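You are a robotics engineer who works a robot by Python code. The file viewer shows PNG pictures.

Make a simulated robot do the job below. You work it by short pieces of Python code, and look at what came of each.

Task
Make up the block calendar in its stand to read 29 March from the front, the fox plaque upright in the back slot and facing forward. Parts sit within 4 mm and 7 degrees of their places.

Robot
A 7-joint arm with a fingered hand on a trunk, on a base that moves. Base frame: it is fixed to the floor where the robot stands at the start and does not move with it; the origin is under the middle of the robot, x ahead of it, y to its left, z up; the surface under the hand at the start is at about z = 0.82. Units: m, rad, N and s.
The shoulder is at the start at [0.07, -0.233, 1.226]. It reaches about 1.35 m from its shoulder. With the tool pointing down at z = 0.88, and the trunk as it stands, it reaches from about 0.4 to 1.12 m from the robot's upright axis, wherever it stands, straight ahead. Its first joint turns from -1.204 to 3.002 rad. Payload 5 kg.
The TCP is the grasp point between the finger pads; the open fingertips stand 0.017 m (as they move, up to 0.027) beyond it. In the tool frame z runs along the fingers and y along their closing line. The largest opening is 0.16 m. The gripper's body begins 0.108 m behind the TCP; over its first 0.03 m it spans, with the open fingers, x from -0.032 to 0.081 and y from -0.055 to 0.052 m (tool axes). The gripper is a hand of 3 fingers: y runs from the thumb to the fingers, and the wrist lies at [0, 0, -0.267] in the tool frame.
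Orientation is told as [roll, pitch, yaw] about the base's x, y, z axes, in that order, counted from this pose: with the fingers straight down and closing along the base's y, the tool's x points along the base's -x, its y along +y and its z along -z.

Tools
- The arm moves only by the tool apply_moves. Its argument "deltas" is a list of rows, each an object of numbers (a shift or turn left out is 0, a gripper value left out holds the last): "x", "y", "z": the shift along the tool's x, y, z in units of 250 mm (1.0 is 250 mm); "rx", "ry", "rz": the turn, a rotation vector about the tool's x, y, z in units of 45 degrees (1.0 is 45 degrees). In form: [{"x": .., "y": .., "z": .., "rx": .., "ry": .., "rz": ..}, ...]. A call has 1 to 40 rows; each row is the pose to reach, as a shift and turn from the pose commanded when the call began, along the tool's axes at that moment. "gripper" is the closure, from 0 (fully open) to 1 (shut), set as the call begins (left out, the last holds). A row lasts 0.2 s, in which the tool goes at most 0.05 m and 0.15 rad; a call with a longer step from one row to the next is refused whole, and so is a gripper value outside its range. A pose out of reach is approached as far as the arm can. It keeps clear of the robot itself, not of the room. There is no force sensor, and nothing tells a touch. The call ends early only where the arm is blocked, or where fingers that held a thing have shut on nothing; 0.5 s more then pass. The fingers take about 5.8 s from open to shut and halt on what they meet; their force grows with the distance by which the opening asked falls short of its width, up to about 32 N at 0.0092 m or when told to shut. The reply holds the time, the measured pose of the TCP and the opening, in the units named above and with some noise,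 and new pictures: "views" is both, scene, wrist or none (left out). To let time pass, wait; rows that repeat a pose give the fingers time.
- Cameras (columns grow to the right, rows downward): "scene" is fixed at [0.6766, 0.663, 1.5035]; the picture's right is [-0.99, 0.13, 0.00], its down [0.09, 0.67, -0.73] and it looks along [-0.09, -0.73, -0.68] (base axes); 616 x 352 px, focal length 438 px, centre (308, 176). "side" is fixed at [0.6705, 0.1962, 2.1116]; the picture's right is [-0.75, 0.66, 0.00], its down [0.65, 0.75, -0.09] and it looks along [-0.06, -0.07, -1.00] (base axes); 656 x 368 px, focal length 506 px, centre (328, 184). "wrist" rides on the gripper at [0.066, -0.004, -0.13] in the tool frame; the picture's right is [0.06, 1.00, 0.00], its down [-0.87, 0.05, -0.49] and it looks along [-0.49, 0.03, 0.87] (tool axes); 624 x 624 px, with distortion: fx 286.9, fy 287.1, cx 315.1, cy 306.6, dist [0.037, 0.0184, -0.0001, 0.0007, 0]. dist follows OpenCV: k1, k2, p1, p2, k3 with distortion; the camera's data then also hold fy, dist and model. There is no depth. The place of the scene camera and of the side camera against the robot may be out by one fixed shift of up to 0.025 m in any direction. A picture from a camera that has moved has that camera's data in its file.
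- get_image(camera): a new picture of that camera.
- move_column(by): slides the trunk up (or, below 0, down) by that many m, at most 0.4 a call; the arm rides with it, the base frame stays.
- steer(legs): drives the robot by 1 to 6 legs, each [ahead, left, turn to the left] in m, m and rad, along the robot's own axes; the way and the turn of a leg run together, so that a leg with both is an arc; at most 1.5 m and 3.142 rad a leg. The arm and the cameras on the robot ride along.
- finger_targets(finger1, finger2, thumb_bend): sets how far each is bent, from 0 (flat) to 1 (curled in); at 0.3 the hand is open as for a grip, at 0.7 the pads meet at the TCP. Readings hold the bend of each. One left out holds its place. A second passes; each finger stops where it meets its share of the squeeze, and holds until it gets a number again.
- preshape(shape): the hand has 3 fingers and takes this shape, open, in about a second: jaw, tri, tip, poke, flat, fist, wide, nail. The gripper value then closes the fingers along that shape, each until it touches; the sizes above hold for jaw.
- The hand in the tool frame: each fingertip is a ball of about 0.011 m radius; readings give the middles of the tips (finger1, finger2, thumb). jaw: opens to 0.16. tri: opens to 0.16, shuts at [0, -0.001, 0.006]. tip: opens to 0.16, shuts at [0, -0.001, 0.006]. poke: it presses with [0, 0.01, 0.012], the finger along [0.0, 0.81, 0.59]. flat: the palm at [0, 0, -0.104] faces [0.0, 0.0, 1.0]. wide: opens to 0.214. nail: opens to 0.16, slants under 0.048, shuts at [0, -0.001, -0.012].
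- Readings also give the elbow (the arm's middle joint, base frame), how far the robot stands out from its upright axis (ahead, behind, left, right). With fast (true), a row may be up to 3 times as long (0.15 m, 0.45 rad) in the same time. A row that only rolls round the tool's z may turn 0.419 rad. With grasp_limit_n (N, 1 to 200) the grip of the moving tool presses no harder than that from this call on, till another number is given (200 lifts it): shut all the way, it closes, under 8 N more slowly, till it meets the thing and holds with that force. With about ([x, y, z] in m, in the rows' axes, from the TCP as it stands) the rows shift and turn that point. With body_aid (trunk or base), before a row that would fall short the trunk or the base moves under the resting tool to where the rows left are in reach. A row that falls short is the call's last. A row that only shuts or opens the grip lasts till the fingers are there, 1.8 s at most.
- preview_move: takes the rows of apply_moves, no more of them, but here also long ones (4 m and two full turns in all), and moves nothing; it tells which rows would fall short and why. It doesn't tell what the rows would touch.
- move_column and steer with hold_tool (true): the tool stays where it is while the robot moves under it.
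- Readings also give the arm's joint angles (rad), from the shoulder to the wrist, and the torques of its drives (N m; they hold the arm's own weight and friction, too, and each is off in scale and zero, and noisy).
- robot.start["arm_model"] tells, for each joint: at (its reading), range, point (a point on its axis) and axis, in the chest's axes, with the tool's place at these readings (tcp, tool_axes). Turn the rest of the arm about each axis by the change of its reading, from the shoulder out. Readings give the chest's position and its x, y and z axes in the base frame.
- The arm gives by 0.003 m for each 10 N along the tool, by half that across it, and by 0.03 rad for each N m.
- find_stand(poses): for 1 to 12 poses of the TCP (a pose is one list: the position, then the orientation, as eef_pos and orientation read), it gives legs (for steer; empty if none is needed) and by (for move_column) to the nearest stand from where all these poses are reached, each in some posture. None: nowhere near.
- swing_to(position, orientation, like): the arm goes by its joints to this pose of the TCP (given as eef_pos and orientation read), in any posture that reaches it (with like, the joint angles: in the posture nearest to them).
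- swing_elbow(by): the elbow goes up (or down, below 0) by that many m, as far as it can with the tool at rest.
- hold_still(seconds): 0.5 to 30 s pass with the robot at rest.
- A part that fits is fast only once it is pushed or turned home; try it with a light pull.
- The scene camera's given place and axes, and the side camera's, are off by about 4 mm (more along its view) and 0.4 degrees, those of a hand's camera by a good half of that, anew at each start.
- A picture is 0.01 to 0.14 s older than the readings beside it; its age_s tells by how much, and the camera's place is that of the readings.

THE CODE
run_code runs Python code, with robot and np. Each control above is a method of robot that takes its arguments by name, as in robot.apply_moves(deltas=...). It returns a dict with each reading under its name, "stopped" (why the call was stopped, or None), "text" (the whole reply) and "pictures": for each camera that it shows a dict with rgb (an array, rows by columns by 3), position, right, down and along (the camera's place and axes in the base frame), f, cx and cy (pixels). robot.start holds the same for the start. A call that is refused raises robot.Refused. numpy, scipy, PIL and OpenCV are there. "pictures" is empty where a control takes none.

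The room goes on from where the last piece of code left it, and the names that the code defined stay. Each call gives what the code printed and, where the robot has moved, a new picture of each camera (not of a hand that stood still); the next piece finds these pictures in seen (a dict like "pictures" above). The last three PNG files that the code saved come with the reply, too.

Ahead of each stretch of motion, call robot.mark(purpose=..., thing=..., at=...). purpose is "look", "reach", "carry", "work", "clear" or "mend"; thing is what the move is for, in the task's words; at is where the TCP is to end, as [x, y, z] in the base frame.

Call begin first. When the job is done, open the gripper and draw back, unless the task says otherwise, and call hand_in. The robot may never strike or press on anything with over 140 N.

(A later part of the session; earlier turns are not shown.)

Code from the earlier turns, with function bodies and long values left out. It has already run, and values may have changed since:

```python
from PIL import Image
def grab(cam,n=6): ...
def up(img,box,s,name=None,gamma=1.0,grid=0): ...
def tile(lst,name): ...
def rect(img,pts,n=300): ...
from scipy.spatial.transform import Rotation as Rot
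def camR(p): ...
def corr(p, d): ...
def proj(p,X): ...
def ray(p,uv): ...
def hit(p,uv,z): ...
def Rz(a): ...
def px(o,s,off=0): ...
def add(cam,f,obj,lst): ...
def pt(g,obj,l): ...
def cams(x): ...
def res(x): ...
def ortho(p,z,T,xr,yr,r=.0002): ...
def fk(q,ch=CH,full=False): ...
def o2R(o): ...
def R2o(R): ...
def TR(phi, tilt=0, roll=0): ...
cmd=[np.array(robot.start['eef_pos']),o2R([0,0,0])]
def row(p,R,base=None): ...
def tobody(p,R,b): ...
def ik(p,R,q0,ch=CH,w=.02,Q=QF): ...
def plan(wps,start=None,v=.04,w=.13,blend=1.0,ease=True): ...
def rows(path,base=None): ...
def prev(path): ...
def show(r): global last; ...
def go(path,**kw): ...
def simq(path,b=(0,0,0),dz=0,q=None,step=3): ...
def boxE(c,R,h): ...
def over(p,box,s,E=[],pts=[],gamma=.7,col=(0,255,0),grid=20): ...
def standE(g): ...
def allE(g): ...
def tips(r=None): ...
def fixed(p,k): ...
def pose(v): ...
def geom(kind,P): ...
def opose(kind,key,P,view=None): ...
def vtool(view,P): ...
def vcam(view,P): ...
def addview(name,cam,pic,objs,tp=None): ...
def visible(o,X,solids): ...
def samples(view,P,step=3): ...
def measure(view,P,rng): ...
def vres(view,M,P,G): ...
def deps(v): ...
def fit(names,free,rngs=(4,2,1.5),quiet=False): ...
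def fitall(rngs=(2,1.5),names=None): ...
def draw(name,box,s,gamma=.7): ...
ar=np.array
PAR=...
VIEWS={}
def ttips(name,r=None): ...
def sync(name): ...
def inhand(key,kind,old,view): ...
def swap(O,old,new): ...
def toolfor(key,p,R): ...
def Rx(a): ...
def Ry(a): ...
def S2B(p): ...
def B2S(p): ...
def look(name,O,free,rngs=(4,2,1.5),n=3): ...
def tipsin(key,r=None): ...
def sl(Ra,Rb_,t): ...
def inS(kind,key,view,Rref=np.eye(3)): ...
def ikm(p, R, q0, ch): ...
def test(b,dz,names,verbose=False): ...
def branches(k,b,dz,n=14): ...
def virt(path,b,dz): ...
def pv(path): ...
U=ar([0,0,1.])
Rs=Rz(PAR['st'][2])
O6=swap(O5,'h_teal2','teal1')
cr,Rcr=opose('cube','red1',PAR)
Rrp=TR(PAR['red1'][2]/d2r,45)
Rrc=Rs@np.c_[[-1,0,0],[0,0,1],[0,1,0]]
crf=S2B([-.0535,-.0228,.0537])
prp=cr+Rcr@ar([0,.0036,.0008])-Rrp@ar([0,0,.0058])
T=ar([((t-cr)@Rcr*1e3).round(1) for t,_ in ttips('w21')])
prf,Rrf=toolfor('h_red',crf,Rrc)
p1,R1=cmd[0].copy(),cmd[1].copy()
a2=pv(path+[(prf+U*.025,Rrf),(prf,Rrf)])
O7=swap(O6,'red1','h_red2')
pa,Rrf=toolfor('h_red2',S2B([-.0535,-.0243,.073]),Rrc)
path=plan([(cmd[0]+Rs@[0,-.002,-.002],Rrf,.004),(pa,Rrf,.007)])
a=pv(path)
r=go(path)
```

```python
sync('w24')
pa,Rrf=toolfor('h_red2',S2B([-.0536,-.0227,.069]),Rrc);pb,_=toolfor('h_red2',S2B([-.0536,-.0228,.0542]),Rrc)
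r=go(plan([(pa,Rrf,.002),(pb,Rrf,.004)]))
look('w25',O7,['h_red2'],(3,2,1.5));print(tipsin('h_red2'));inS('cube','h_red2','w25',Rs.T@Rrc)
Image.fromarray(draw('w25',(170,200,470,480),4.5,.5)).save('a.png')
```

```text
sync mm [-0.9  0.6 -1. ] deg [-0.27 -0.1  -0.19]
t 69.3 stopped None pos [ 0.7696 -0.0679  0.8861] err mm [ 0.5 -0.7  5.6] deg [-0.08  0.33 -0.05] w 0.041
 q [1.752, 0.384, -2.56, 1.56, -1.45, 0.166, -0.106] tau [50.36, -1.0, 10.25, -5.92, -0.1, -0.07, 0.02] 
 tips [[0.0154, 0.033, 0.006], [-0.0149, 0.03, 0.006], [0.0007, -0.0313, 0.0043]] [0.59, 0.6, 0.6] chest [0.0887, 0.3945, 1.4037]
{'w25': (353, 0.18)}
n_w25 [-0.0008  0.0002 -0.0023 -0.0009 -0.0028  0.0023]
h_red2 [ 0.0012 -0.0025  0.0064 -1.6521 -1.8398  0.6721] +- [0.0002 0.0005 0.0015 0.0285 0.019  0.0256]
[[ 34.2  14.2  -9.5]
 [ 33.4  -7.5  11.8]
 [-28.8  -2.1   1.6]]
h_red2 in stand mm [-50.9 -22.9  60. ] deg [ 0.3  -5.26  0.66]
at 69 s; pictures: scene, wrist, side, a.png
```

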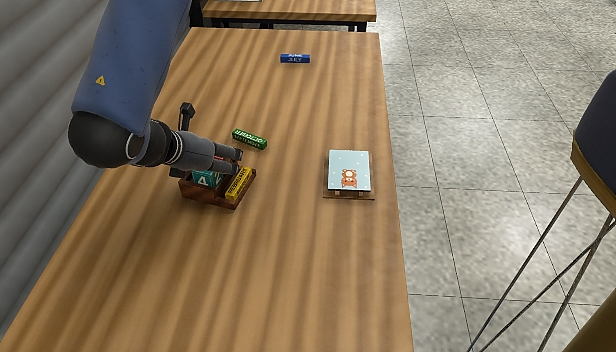

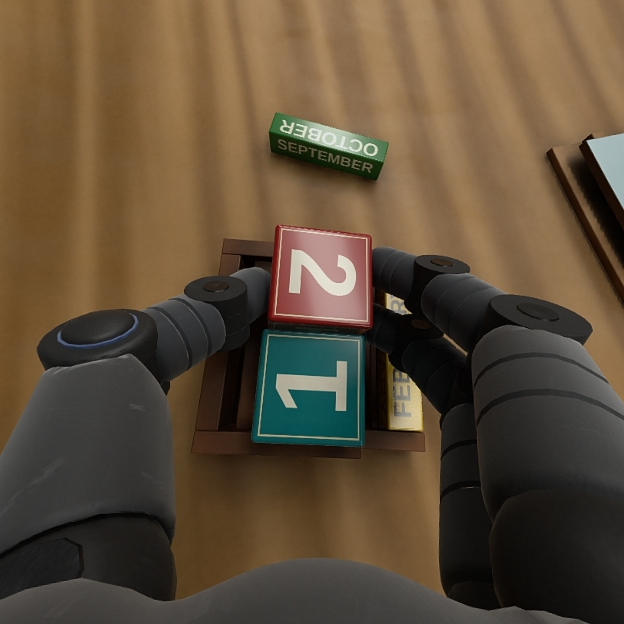

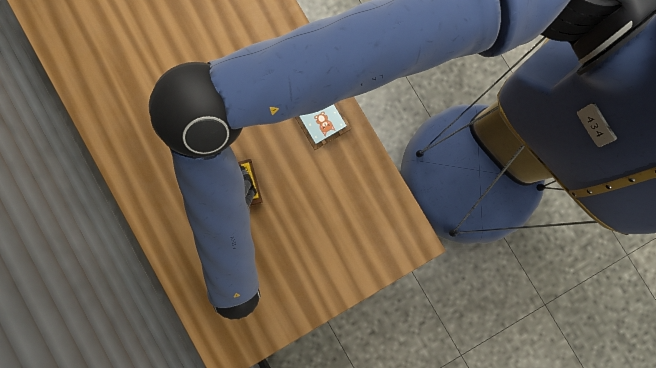

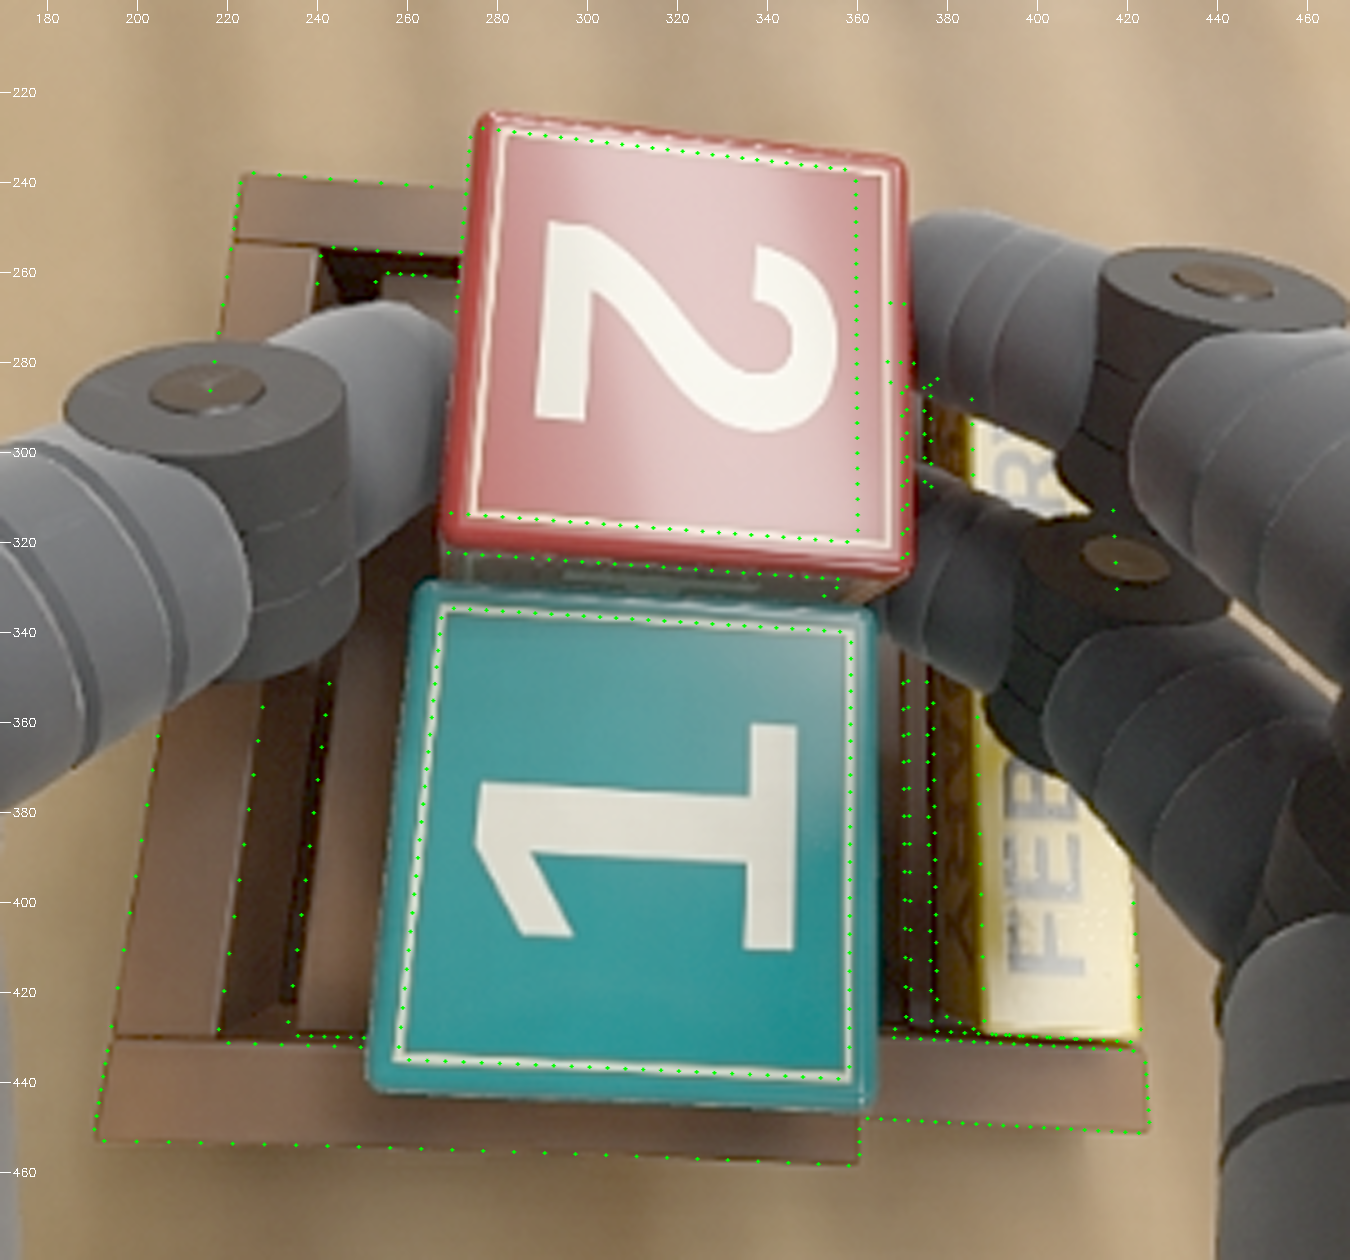

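```python
PAR['h_red2'][1]+=.0028
fit(['w25'],['n_w25','h_red2'],(2,1.5));print(tipsin('h_red2'));inS('cube','h_red2','w25',Rs.T@Rrc)
def corners(kind,key,view,h):
    p,R=opose(kind,key,PAR,VIEWS[view]);c=ar([B2S(p+R@(ar([a,b,c])*h)) for a in(-1,1) for b in(-1,1) for c in(-1,1)])
    return (c[np.argsort(c[:,2])]*1e3).round(1)
print(corners('cube','h_red2','w25',.0224))
tp,tR=vtool(VIEWS['w25'],PAR);print('tool',B2S(tp)*1e3,'cmd',B2S(cmd[0])*1e3,[(B2S(t)*1e3).round(1) for t,_ in ttips('w25')])
Image.fromarray(draw('w25',(200,200,420,380),6,.5)).save('a.png')
up(grab('scene',4)['rgb'],(170,130,270,215),10,'b.png',.6,10)
```

```text
{'w25': (395, 0.16)}
n_w25 [-0.0008  0.0002 -0.0023 -0.0009 -0.0028  0.0023]
h_red2 [ 0.0009  0.0007  0.0067 -1.6555 -1.838   0.6778] +- [0.0001 0.0003 0.0005 0.0131 0.012  0.0129]
[[ 31.   14.1  -9.6]
 [ 30.3  -7.6  11.8]
 [-32.   -1.9   1.7]]
h_red2 in stand mm [-54.  -23.   59.6] deg [ 0.23 -5.01  0.48]
[[-74.2 -45.5  35.3]
 [-74.6  -0.7  35.5]
 [-29.6 -45.1  39.2]
 [-30.   -0.3  39.4]
 [-78.1 -45.7  79.9]
 [-78.5  -0.9  80.1]
 [-33.5 -45.3  83.8]
 [-33.9  -0.5  84. ]]
tool [-53.3264 -17.5716  63.6942] cmd [-53.1756 -17.3857  60.4443] [array([-86.1, -32.9,  71. ]), array([-83.6, -11.4,  49.5]), array([-22.1, -21. ,  60.6])]
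at 69 s; pictures: a.png, b.png
```

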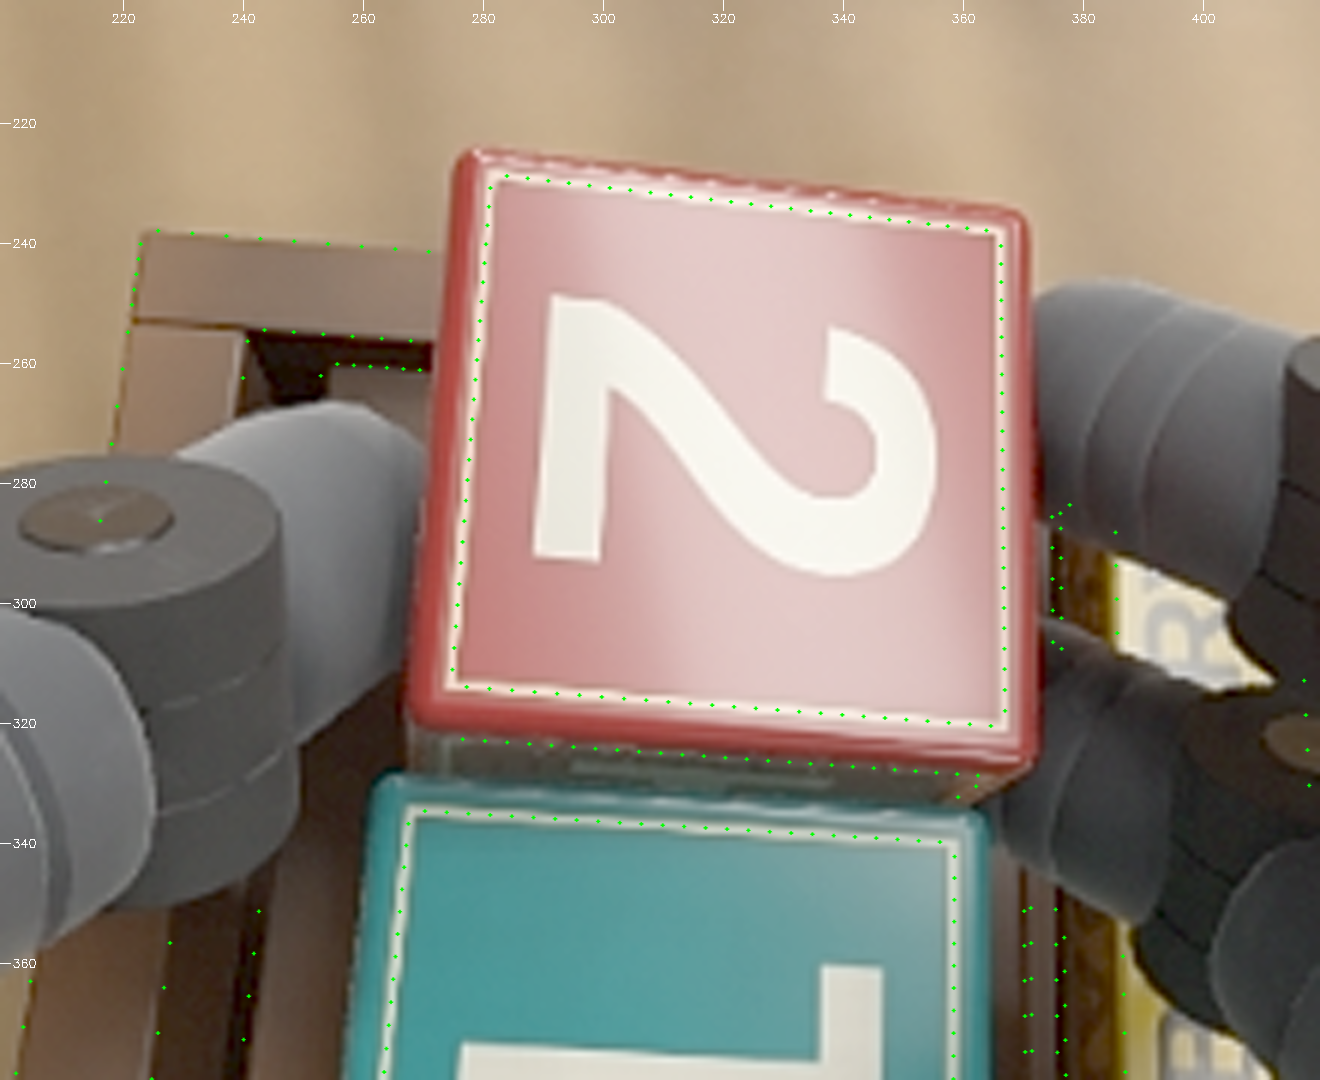

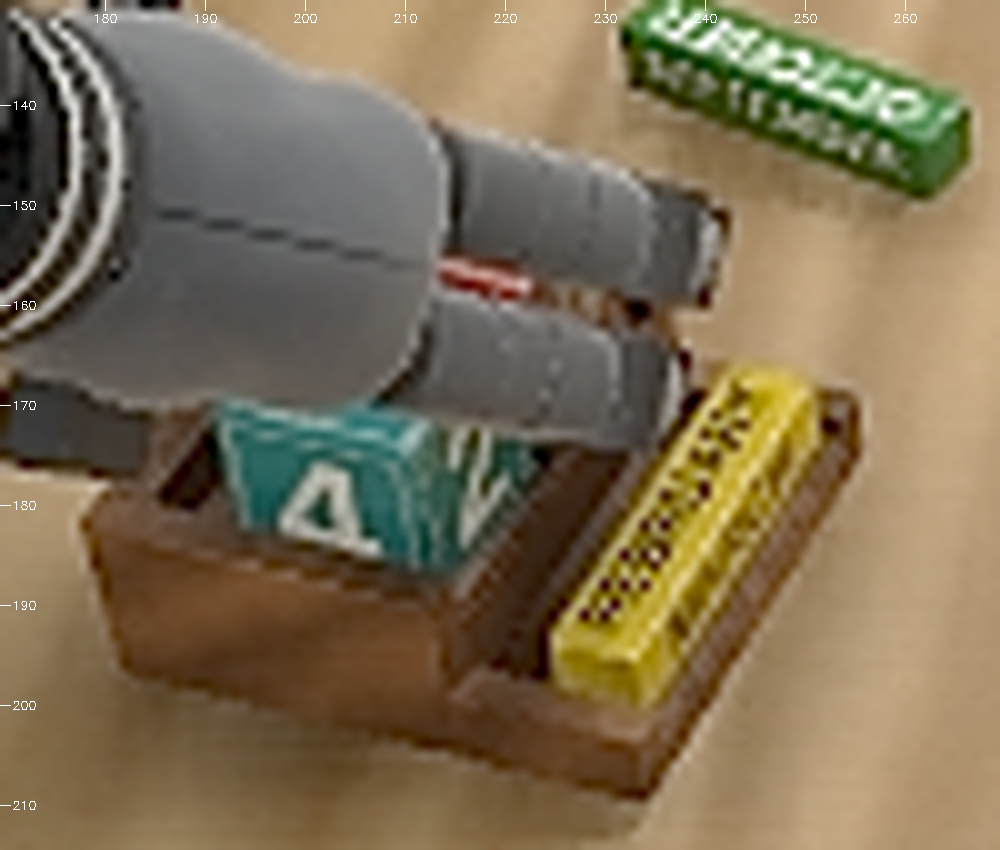

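```python
robot.mark(purpose='mend',thing='red number cube (9)',at=pb.tolist())
pa,Ra=toolfor('h_red2',S2B([-.0542,-.0229,.0622]),Rrc)
path=plan([(cmd[0]+U*.004,cmd[1],.004),(pa,Ra,.002)],w=.035);a=pv(path+[(pa-U*.008,Ra)]);print(a);assert 'every' in a
r=go(path)
look('w26',O7,['h_red2'],(3,2,1.5));print(tipsin('h_red2'));inS('cube','h_red2','w26',Rs.T@Rrc);print(corners('cube','h_red2','w26',.0224)[:4])
Image.fromarray(draw('w26',(180,200,440,470),4.5,.5)).save('a.png')
```

```text
every row is in reach
t 70.7 stopped None pos [ 0.7691 -0.067   0.8874] err mm [-0.   0.4  1.2] deg [ 0.72 -0.04 -0.03] w 0.0408
 q [1.747, 0.386, -2.555, 1.515, -1.464, 0.234, -0.208] tau [55.65, -0.21, 9.46, -6.53, -2.62, -0.16, 0.14] 
 tips [[0.0154, 0.033, 0.006], [-0.0149, 0.03, 0.006], [0.0003, -0.0308, 0.0047]] [0.59, 0.61, 0.6] chest [0.0888, 0.3938, 1.4045]
{'w26': (416, 0.15)}
n_w26 [-0.001  -0.0001 -0.0007 -0.0007 -0.0031  0.0005]
h_red2 [ 0.0006  0.0006  0.0071 -1.6885 -1.8295  0.6872] +- [0.0001 0.0003 0.0004 0.0138 0.0122 0.0127]
[[ 31.4  14.   -9.6]
 [ 30.2  -7.9  11.5]
 [-31.4  -1.    2. ]]
h_red2 in stand mm [-54.  -22.3  61.1] deg [ 1.27  1.7  -0.36]
[[-32.5 -44.3  37.5]
 [-32.2   0.5  38.5]
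 [-77.2 -44.   38.9]
 [-76.9   0.8  39.9]]
at 71 s; pictures: scene, wrist, side, a.png
```

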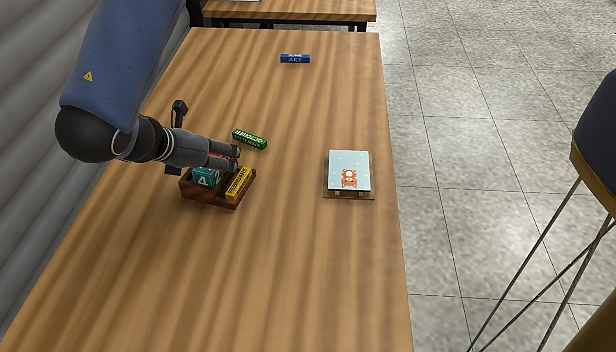

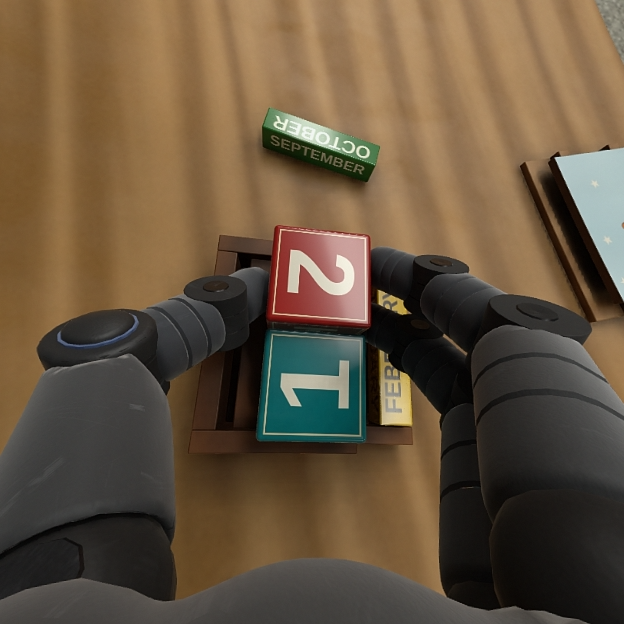

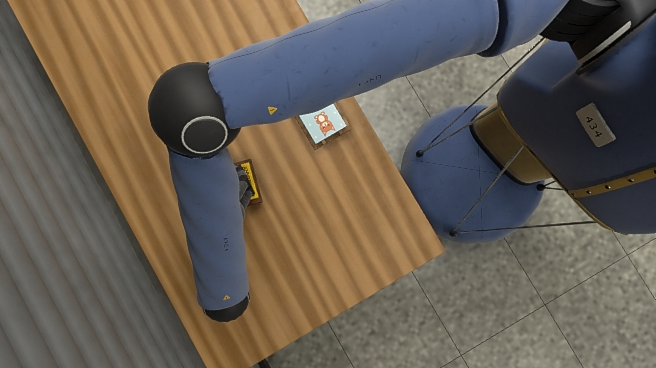

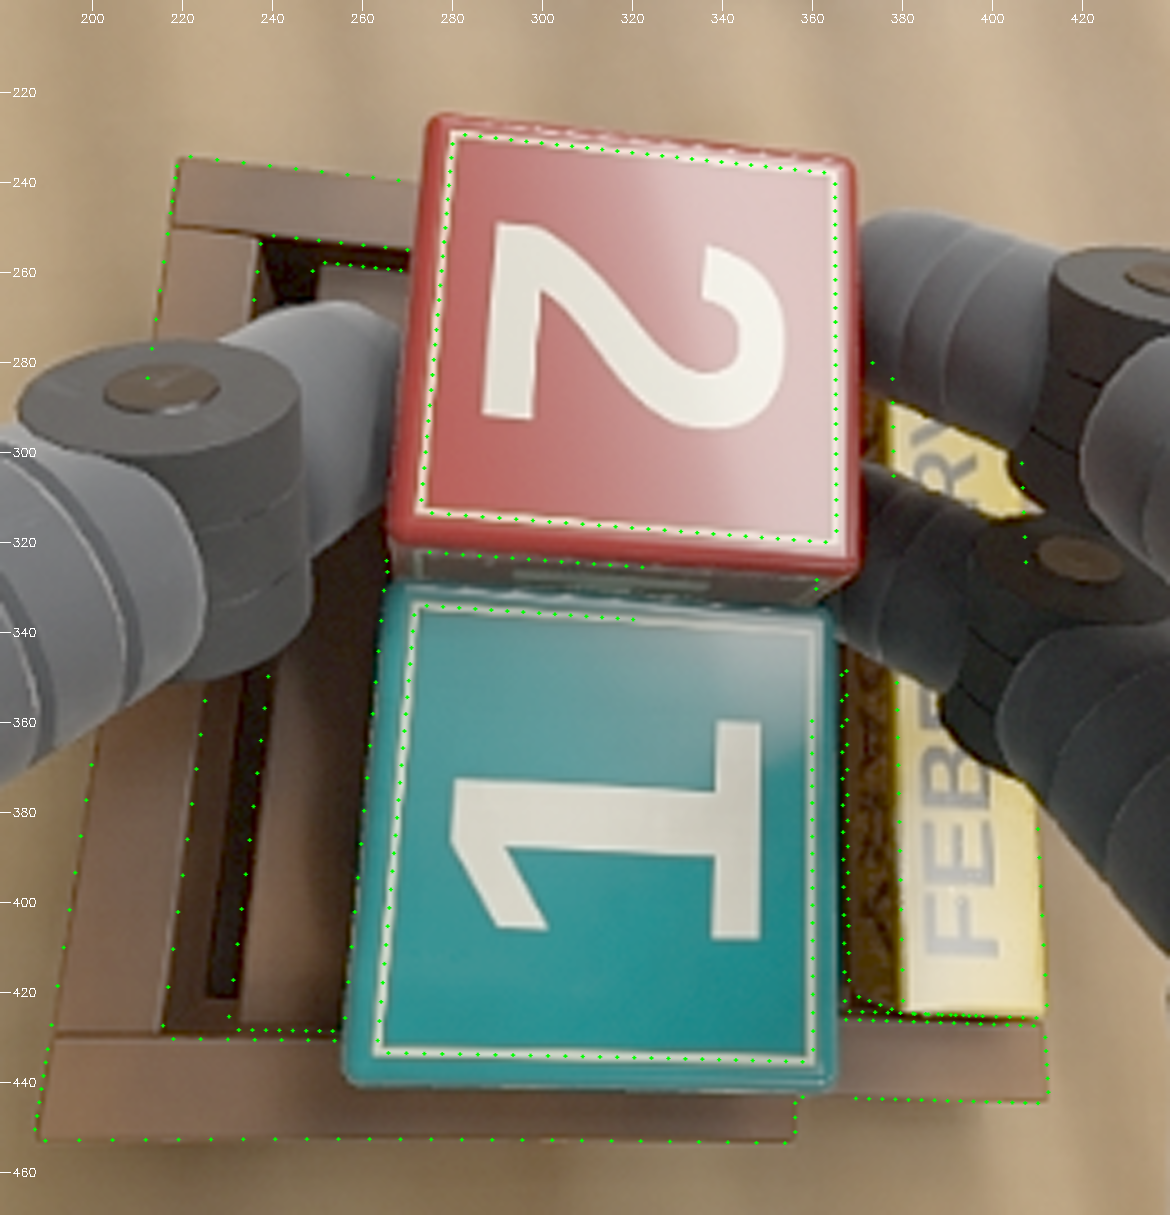

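```python
p0=cmd[0].copy();R0_=cmd[1].copy()
r=go([(p0+Rs@[.0005,-.0003,-.0012],R0_),(p0+Rs@[.001,-.0004,-.002],R0_),(p0+Rs@[.001,-.0004,-.0035],R0_),(p0+Rs@[.001,-.0004,-.005],R0_)])
look('w27',O7,['h_red2'],(3,2,1.5));print(tipsin('h_red2'));inS('cube','h_red2','w27',Rs.T@Rrc);print(corners('cube','h_red2','w27',.0224)[:4])
print([(B2S(t)*1e3).round(1) for t,_ in ttips('w27')])
Image.fromarray(draw('w27',(180,200,440,470),4.5,.5)).save('a.png')
```

```text
t 72.0 stopped None pos [ 0.7693 -0.0668  0.8814] err mm [-0.5  1.4  0.2] deg [ 0.61  0.   -0.03] w 0.0408
 q [1.738, 0.386, -2.557, 1.508, -1.461, 0.23, -0.209] tau [56.08, -0.91, 10.09, -6.68, -2.71, 0.08, -0.07] 
 tips [[0.0154, 0.033, 0.006], [-0.0149, 0.03, 0.006], [-0.0001, -0.0312, 0.0048]] [0.59, 0.61, 0.6] chest [0.0889, 0.3939, 1.4046]
{'w27': (430, 0.19)}
n_w27 [ 0.0002  0.0004 -0.002   0.0006 -0.0014  0.0014]
h_red2 [ 0.0006  0.0005  0.0072 -1.689  -1.8293  0.6883] +- [0.0001 0.0003 0.0004 0.0138 0.0122 0.0128]
[[ 31.4  14.   -9.6]
 [ 30.2  -7.9  11.5]
 [-31.7  -1.3   2.2]]
h_red2 in stand mm [-53.6 -23.   55.8] deg [ 1.15  1.66 -0.37]
[[-32.  -45.   32.3]
 [-31.7  -0.2  33.2]
 [-76.7 -44.8  33.6]
 [-76.4   0.   34.5]]
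[array([-84.6, -32.6,  70.4]), array([-83.9, -11.1,  49. ]), array([-21.9, -20.9,  53.6])]
at 72 s; pictures: scene, wrist, side, a.png
```

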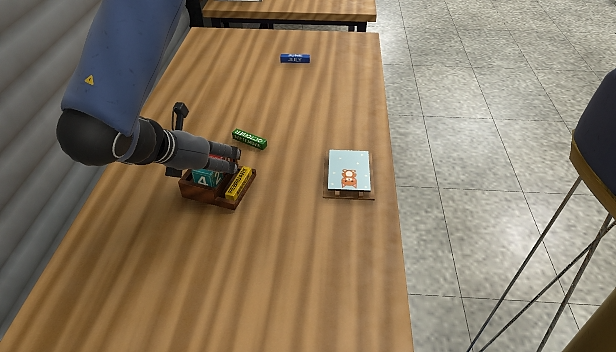

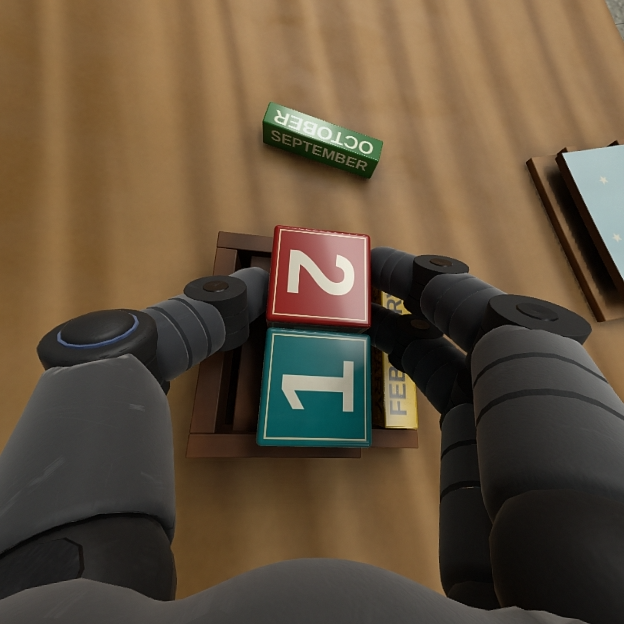

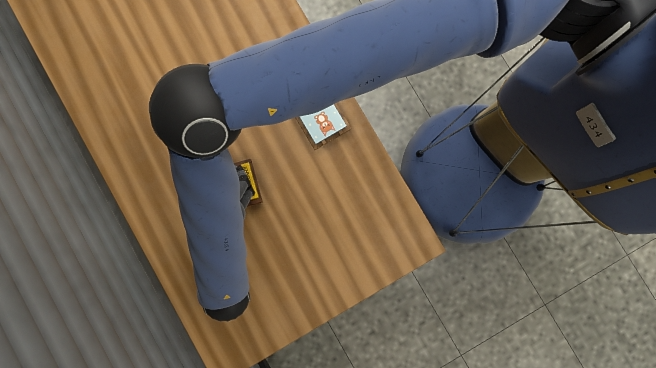

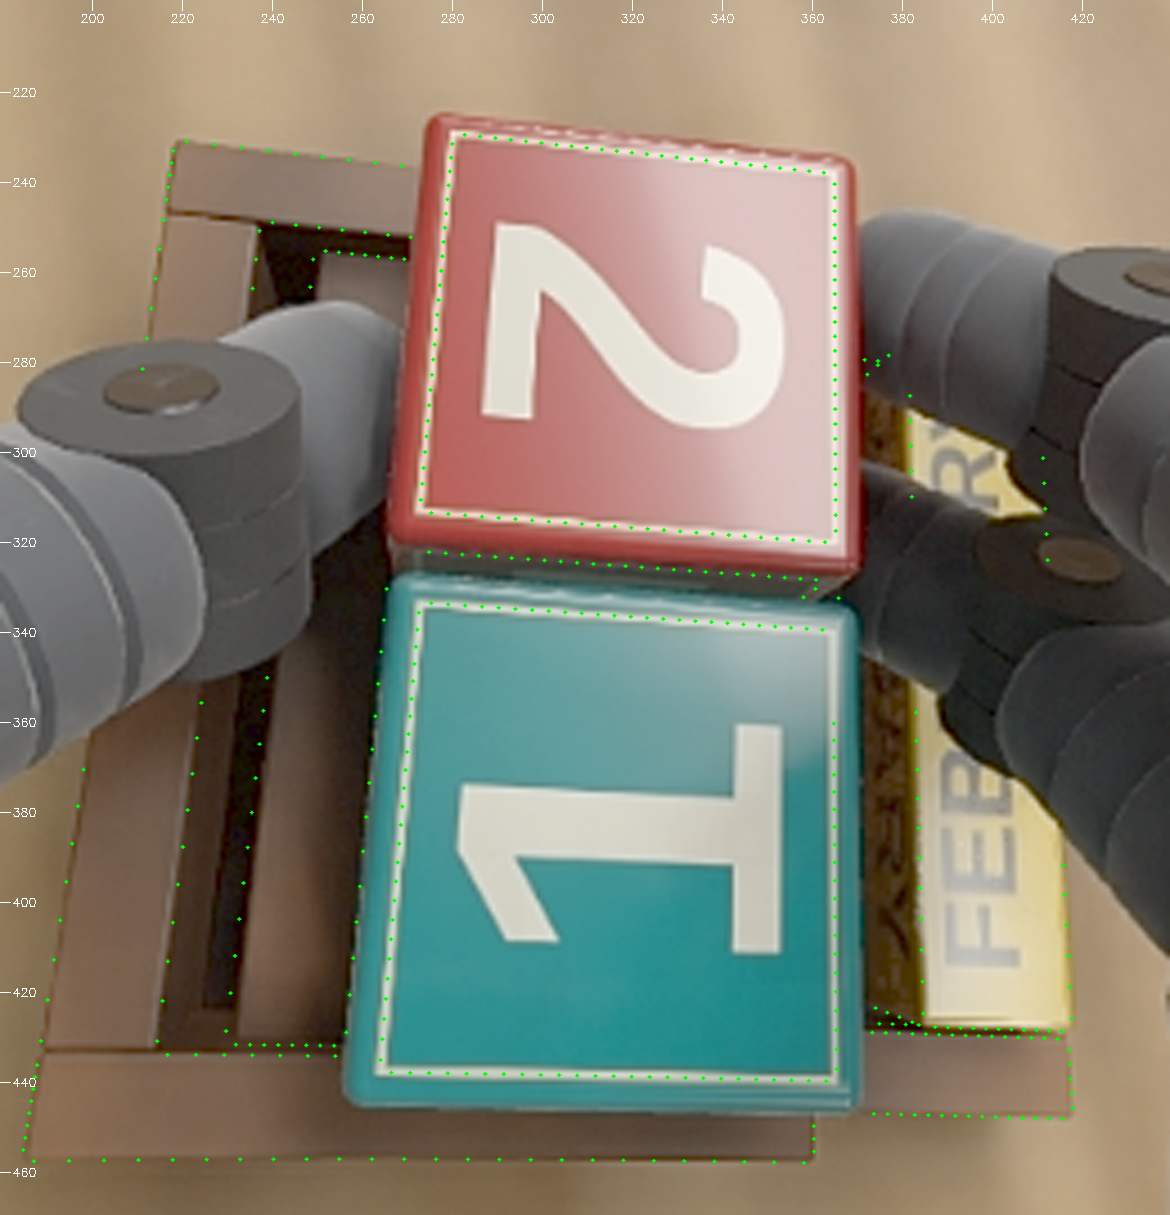

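```python
robot.mark(purpose='clear',thing='red number cube (9)',at=(cmd[0]+U*.07).tolist())
r=go([tuple(cmd)],gripper=.69)
PAR['red2']=np.r_[S2B([-.0538,-.0226,.0539]),Rot.from_matrix(Rrc).as_rotvec()]
O8=swap(O7,'h_red2','red2')
look('w28',O8,['red2'],(3,2,1.5));inS('cube','red2','w28',Rs.T@Rrc)
print([(B2S(t)*1e3).round(1) for t,_ in ttips('w28')])
Image.fromarray(draw('w28',(180,200,440,470),4.5,.5)).save('a.png')
tile([up(VIEWS[k]['pic']['rgb'],b,9,None,.4,10) for k,b in [('w23',(215,345,275,435)),('w24',(200,345,260,450)),('w27',(195,345,255,450))]],'b.png')
Image.fromarray(draw('w23',(490,145,624,325),6,.6)).save('c.png')
```

```text
t 73.0 stopped None pos [ 0.7688 -0.0667  0.8815] err mm [-1.   1.5  0.3] deg [ 0.75  0.04 -0.11] w 0.0484
 q [1.738, 0.386, -2.557, 1.508, -1.461, 0.232, -0.211] tau [56.4, -0.64, 9.83, -8.89, -2.46, -0.43, 0.03] 
 tips [[0.0151, 0.035, 0.0077], [-0.0152, 0.0345, 0.0061], [0.0, -0.0345, 0.0038]] [0.57, 0.58, 0.58] chest [0.0886, 0.394, 1.4046]
{'w28': (437, 0.18)}
n_w28 [ 0.0004  0.0004 -0.0019  0.0009 -0.0014  0.0013]
red2 [ 0.7661 -0.0719  0.8737  0.4328  1.9782  1.9824] +- [0.0004 0.0003 0.0004 0.0186 0.0123 0.0096]
red2 in stand mm [-53.9 -22.9  53.6] deg [ 0.16 -0.16  0.55]
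[array([-87.1, -33.6,  69.5]), array([-88.8, -10.9,  49.4]), array([-18.9, -20.3,  54.1])]
at 73 s; pictures: scene, wrist, side, a.png, b.png, c.png
```

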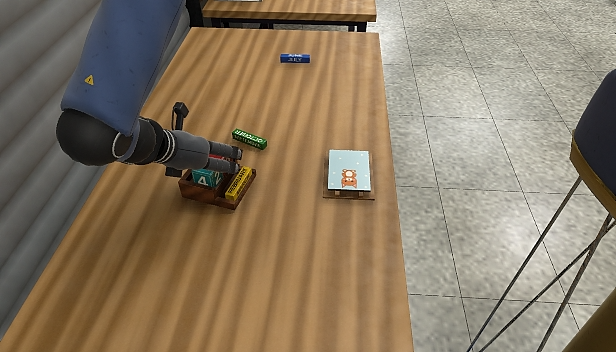

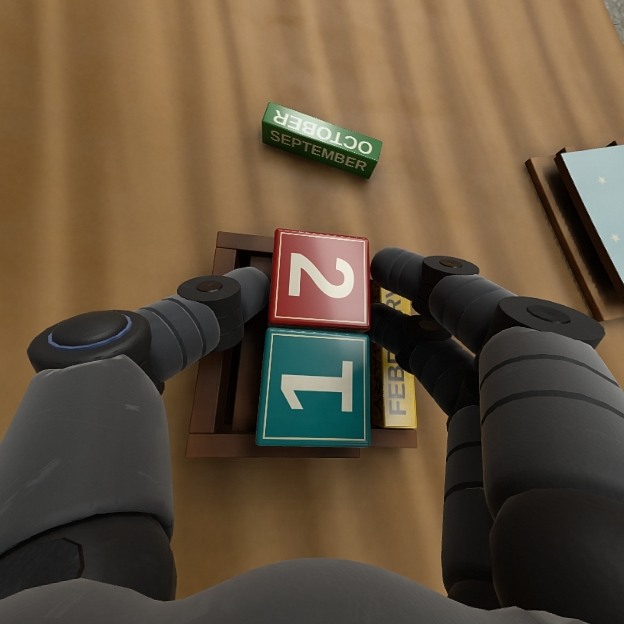

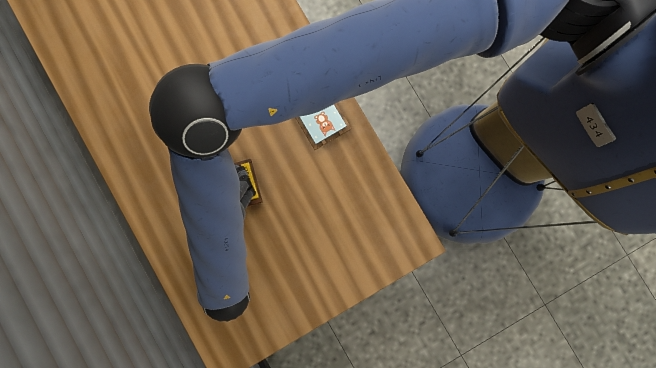

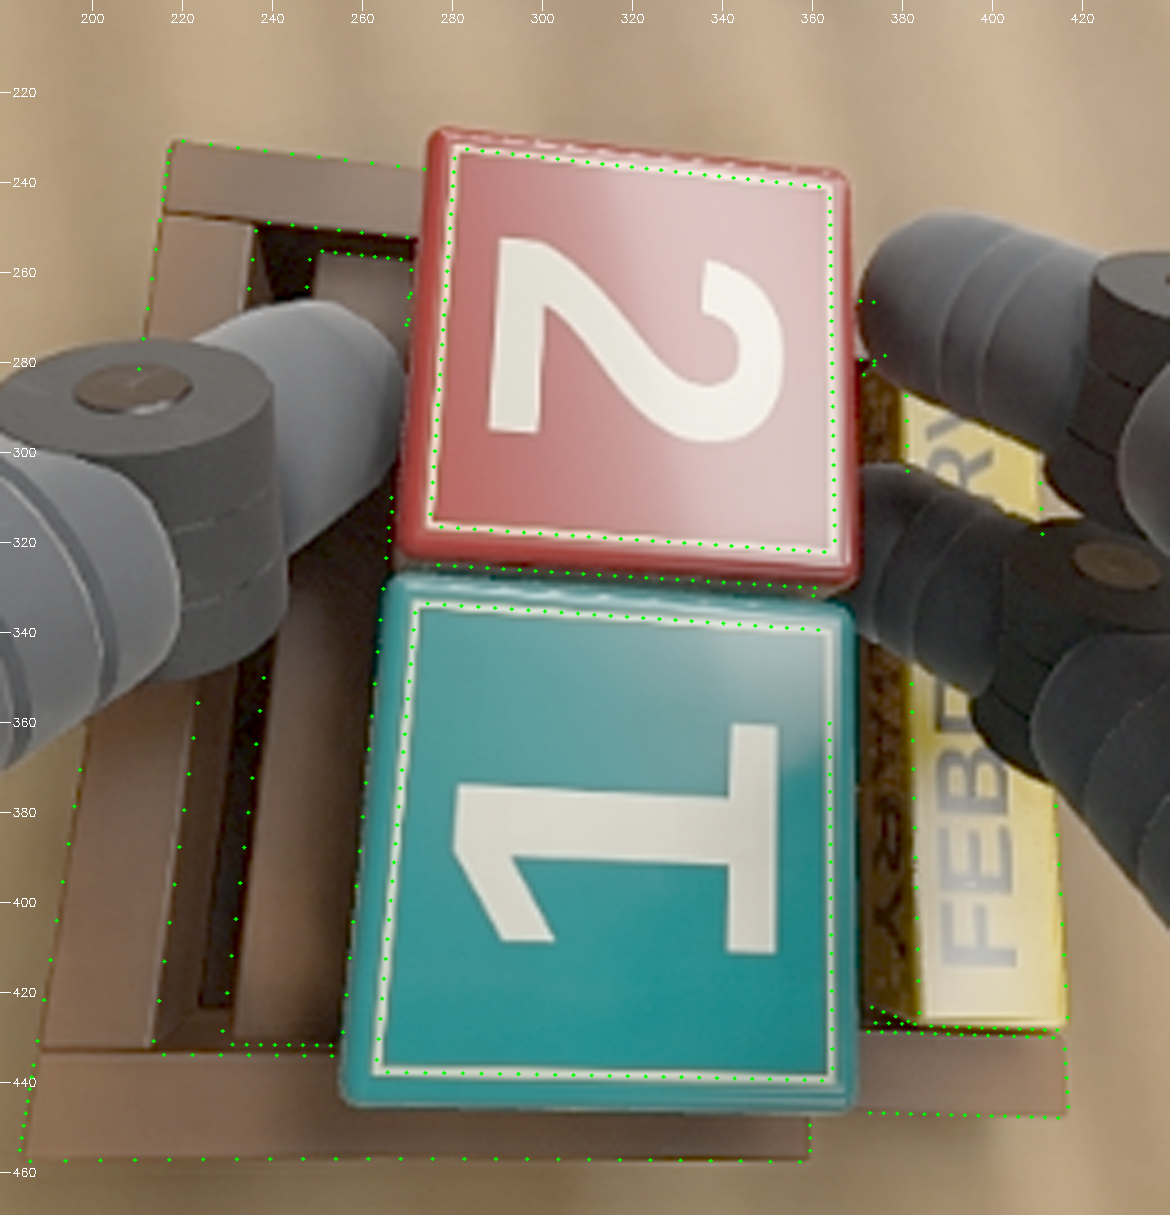

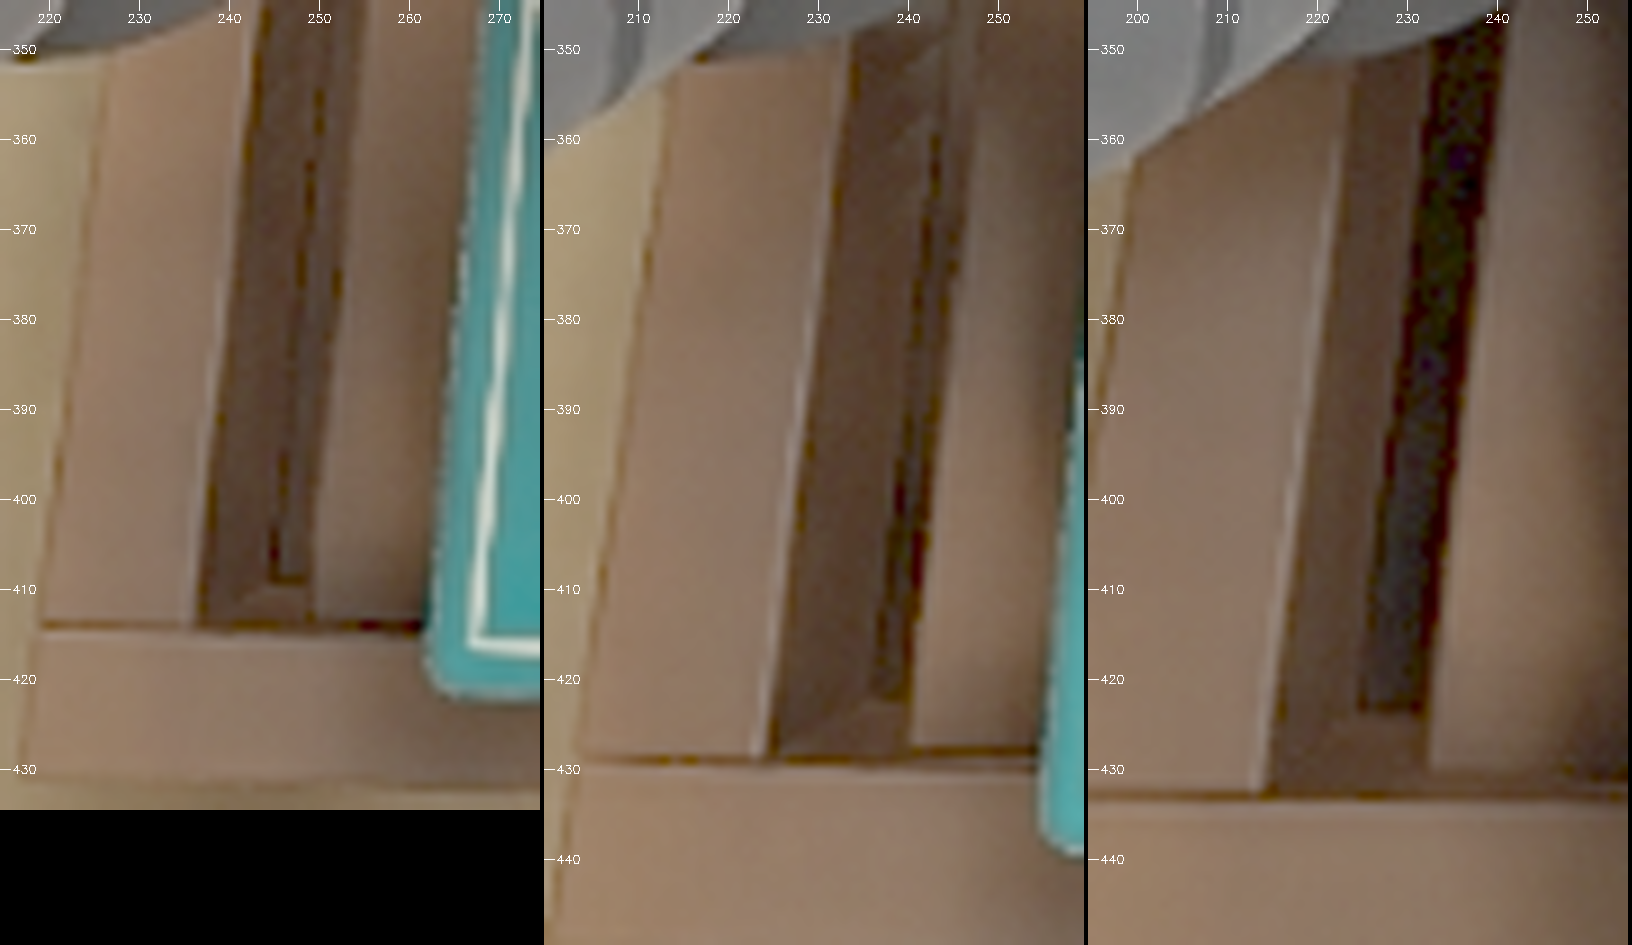

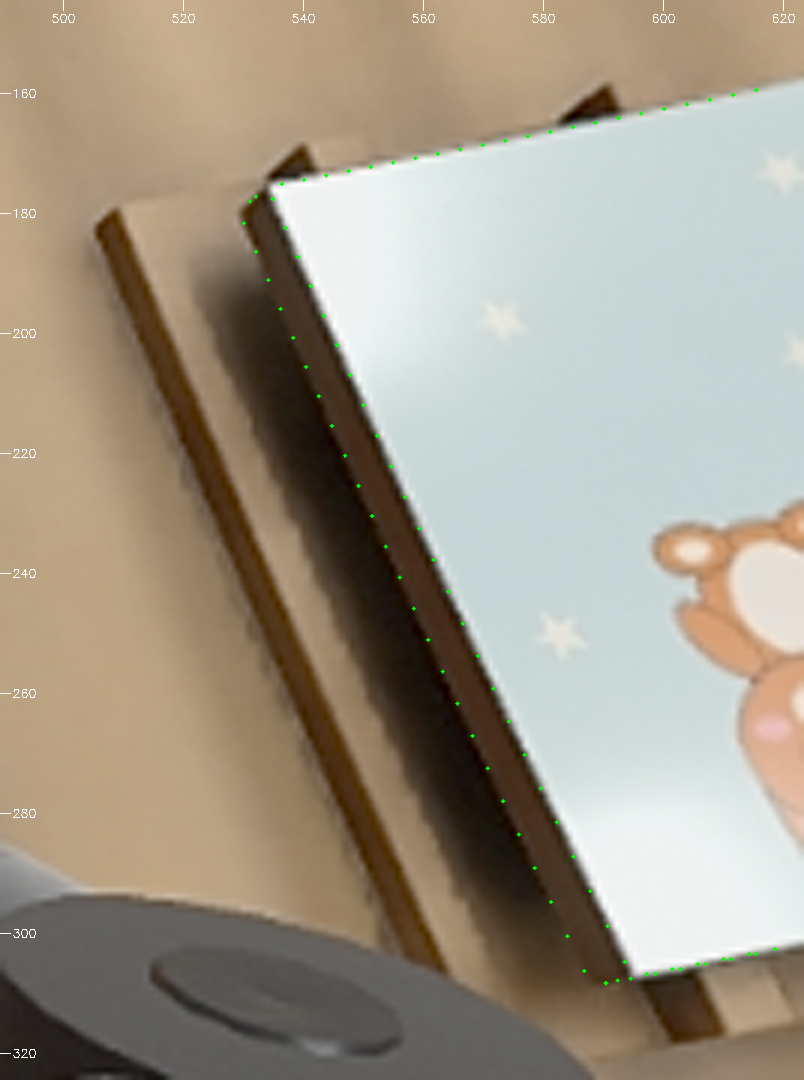

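```python
keepv=['w0','sc1','sd1','w1','w2','w4','w5','w9','w11','sc3','w13','sd4','w14','w17','w19','w20','w28']
VIEWS['w23']['objs']=swap(O6,'red1','h_red');VIEWS['w24']['objs']=swap(O6,'red1','h_red')
PAR['plq'][2]=.0048
fitall((1.5,1.5),keepv+['w23','w24']);zt=PAR['zt'][0];Rs=Rz(PAR['st'][2])
def Shit(view,uv,ax,val):
    c=vcam(VIEWS[view],PAR);o=B2S(c['position']);d=ray(c,uv)@Rs;return ((o+d*(val-o[ax])/d[ax])*1e3).round(1)
for k,uv,top,dv in [('w23',(244.6,409),(236.3,413),(249.3,412)),('w24',(236,422),(224.4,428),(240,426)),('w27',(224.5,423.5),(214.2,432),(232.2,429))]:
    print(k,'floor',Shit(k,uv,1,.0467),Shit(k,uv,0,-.0112),'backwall',Shit(k,top,2,.0447),'divider',Shit(k,dv,2,.0381))
c=vcam(VIEWS['w23'],PAR);pp,Rp=opose('plq','plq0',PAR)
def Phit(view,uv,ax,val):
    c=vcam(VIEWS[view],PAR);o=(c['position']-[pp[0],pp[1],zt])@Rp;d=ray(c,uv)@Rp;return ((o+d*(val-o[ax])/d[ax])*1e3).round(1)
f=px((490,145),6)
print([Phit('w23',f(*u),0,.045) for u in [(268,186),(240,208),(632,978),(604,984)]],'board',Phit('w23',f(94,230),2,0),Phit('w23',f(118,208),0,.055),Phit('w23',f(94,230),0,.055))
```

```text
{'w0': (513, 0.12), 'sc1': (309, 0.11), 'sd1': (149, 0.1), 'w1': (325, 0.1), 'w2': (345, 0.14), 'w4': (350, 0.13), 'w5': (195, 0.08), 'w9': (559, 0.17), 'w11': (592, 0.18), 'sc3': (238, 0.13), 'w13': (282, 0.1), 'sd4': (133, 0.09), 'w14': (180, 0.1), 'w17': (517, 0.09), 'w19': (574, 0.1), 'w20': (350, 0.12), 'w28': (448, 0.12), 'w23': (420, 0.1), 'w24': (408, 0.11)}
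zt [0.8201] +- [0.0004]
shift [-0.0133 -0.0045 -0.0116] +- [0.0034 0.0041 0.0042]
c_scene [ 0.0011 -0.0008  0.0038 -0.0049 -0.0039 -0.0025] +- [0.0034 0.0034 0.0046 0.0011 0.0012 0.001 ]
c_side [ 0.0005  0.0009  0.0018 -0.0018 -0.0009  0.0037] +- [0.0036 0.0034 0.0043 0.0029 0.0035 0.0011]
c_wrist [ 0.0003 -0.002   0.005   0.0005 -0.001   0.0017] +- [0.0002 0.0002 0.0004 0.0005 0.0005 0.0008]
cube [0.045  0.0195] +- [0.0001 0.    ]
bar [0.0904 0.0194] +- [0.0001 0.0001]
plq [0.09   0.1295 0.0057] +- [0.0006 0.0015 0.0001]
{'D1': (80.8, 0.1), 'D2': (123.8, 0.2), 'W': (112.5, 0.2), 'Wi': (93.4, 0.1), 'H1': (19.2, 0.1), 'H2': (45.2, 0.1), 'xb': (11.0, 0.1), 'Hb': (45.1, 0.1), 'xd1': (17.9, 0.1), 'xd2': (30.2, 0.1), 'Hd': (38.7, 0.1), 'Hf': (31.1, 0.2), 'xl1': (77.4, 0.1), 'xl2': (80.8, 0.1), 'Hl': (36.2, 0.1), 'H0': (10.8, 0.2), 'xr1': (94.8, 0.3), 'xr2': (97.4, 0.2), 'Hr': (13.6, 0.4), 'xf': (119.3, 0.2), 'Hfl': (14.1, 0.1)}
st [ 0.8248 -0.0744 -0.4446] +- [0.0002 0.0003 0.0009]
red0 [0.8765 0.1045 0.805 ] +- [0.0002 0.0003 0.0031]
teal0 [0.6133 0.2904 0.3087] +- [0.0004 0.0004 0.0023]
bar0 [ 0.8215  0.2201 -0.4723] +- [0.0003 0.0003 0.0015]
plq0 [ 0.484  -0.0468  0.8365 -0.1859] +- [0.0007 0.001  0.0006 0.0022]
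n_w0 [-0.0005 -0.0004  0.0007 -0.0006  0.0004  0.0007]
n_w1 [ 0.0011  0.0004 -0.0003  0.0011 -0.0007 -0.0005]
n_w2 [-0.      0.0007  0.0009  0.0006 -0.0007  0.0001]
n_w4 [ 0.0005 -0.      0.0006  0.0001 -0.001   0.0001]
red1 [0.8775 0.0861 1.1004] +- [0.0002 0.0002 0.0016]
n_w5 [-0.0006 -0.0003 -0.0001  0.0003 -0.0001 -0.0016]
h_bar [-0.0079  0.0061  0.0099 -2.358   2.0501  0.0186] +- [0.0003 0.0002 0.0005 0.0051 0.011  0.0136]
n_w9 [-0.0007  0.001  -0.0002  0.      0.0008 -0.0011]
bar1 [ 0.7262 -0.0284  0.8406  0.0195 -0.0332 -2.0142] +- [0.0002 0.0003 0.0004 0.006  0.0075 0.0016]
n_w11 [-0.0001  0.      0.0003 -0.0001 -0.0002  0.0006]
n_w13 [-0.0003 -0.0005  0.0006  0.      0.0012  0.0004]
n_w14 [ 0.     -0.0004  0.0007 -0.0011 -0.0008 -0.0005]
h_teal2 [-0.0001  0.0003  0.0079 -1.7481 -1.7535  0.7317] +- [0.0003 0.0003 0.0005 0.0077 0.012  0.0123]
n_w17 [ 0.0005  0.0003 -0.0009  0.0011 -0.0013  0.0006]
teal1 [ 0.7866 -0.0301  0.8741  0.9649 -1.5322 -1.5312] +- [0.0002 0.0003 0.0004 0.004  0.0034 0.0037]
n_w19 [-0.0001  0.0003 -0.0002  0.0007 -0.0007 -0.0004]
h_red [-0.0006  0.0001  0.0082 -1.7379 -1.7752  0.7258] +- [0.0003 0.0003 0.0004 0.0066 0.009  0.0092]
n_w20 [-0.0001 -0.0013 -0.0008  0.0004 -0.0005  0.001 ]
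n_w23 [ 0.0002 -0.0004  0.     -0.0007 -0.0003 -0.0002]
n_w24 [-0.0004 -0.0003  0.0002 -0.0003  0.0002  0.    ]
red2 [ 0.7662 -0.0717  0.8743  0.4354  1.9774  1.981 ] +- [0.0005 0.0004 0.0006 0.0186 0.0123 0.0096]
n_w28 [ 0.0004  0.0006 -0.0012  0.0012  0.0007  0.0002]
w23 floor [-10.1  46.7   7.2] [-11.2  46.   13.8] backwall [-11.2  45.5  44.7] divider [-18.5  45.4  38.1]
w24 floor [-10.4  46.7  10.7] [-11.2  46.2  14.7] backwall [-11.1  45.9  44.7] divider [-18.   45.5  38.1]
w27 floor [-10.7  46.7   9.6] [-11.2  46.2  13.6] backwall [-11.2  45.9  44.7] divider [-18.3  45.5  38.1]
[array([ 45. , -64.8,  19.2]), array([ 45. , -65. ,  14.1]), array([45. , 64.5, 18.8]), array([45. , 64.4, 15.1])] board [ 54.9 -74.3   0. ] [ 55.  -74.2   5.4] [ 55.  -74.2   0.1]
at 73 s; pictures: none, as the robot has not moved
```

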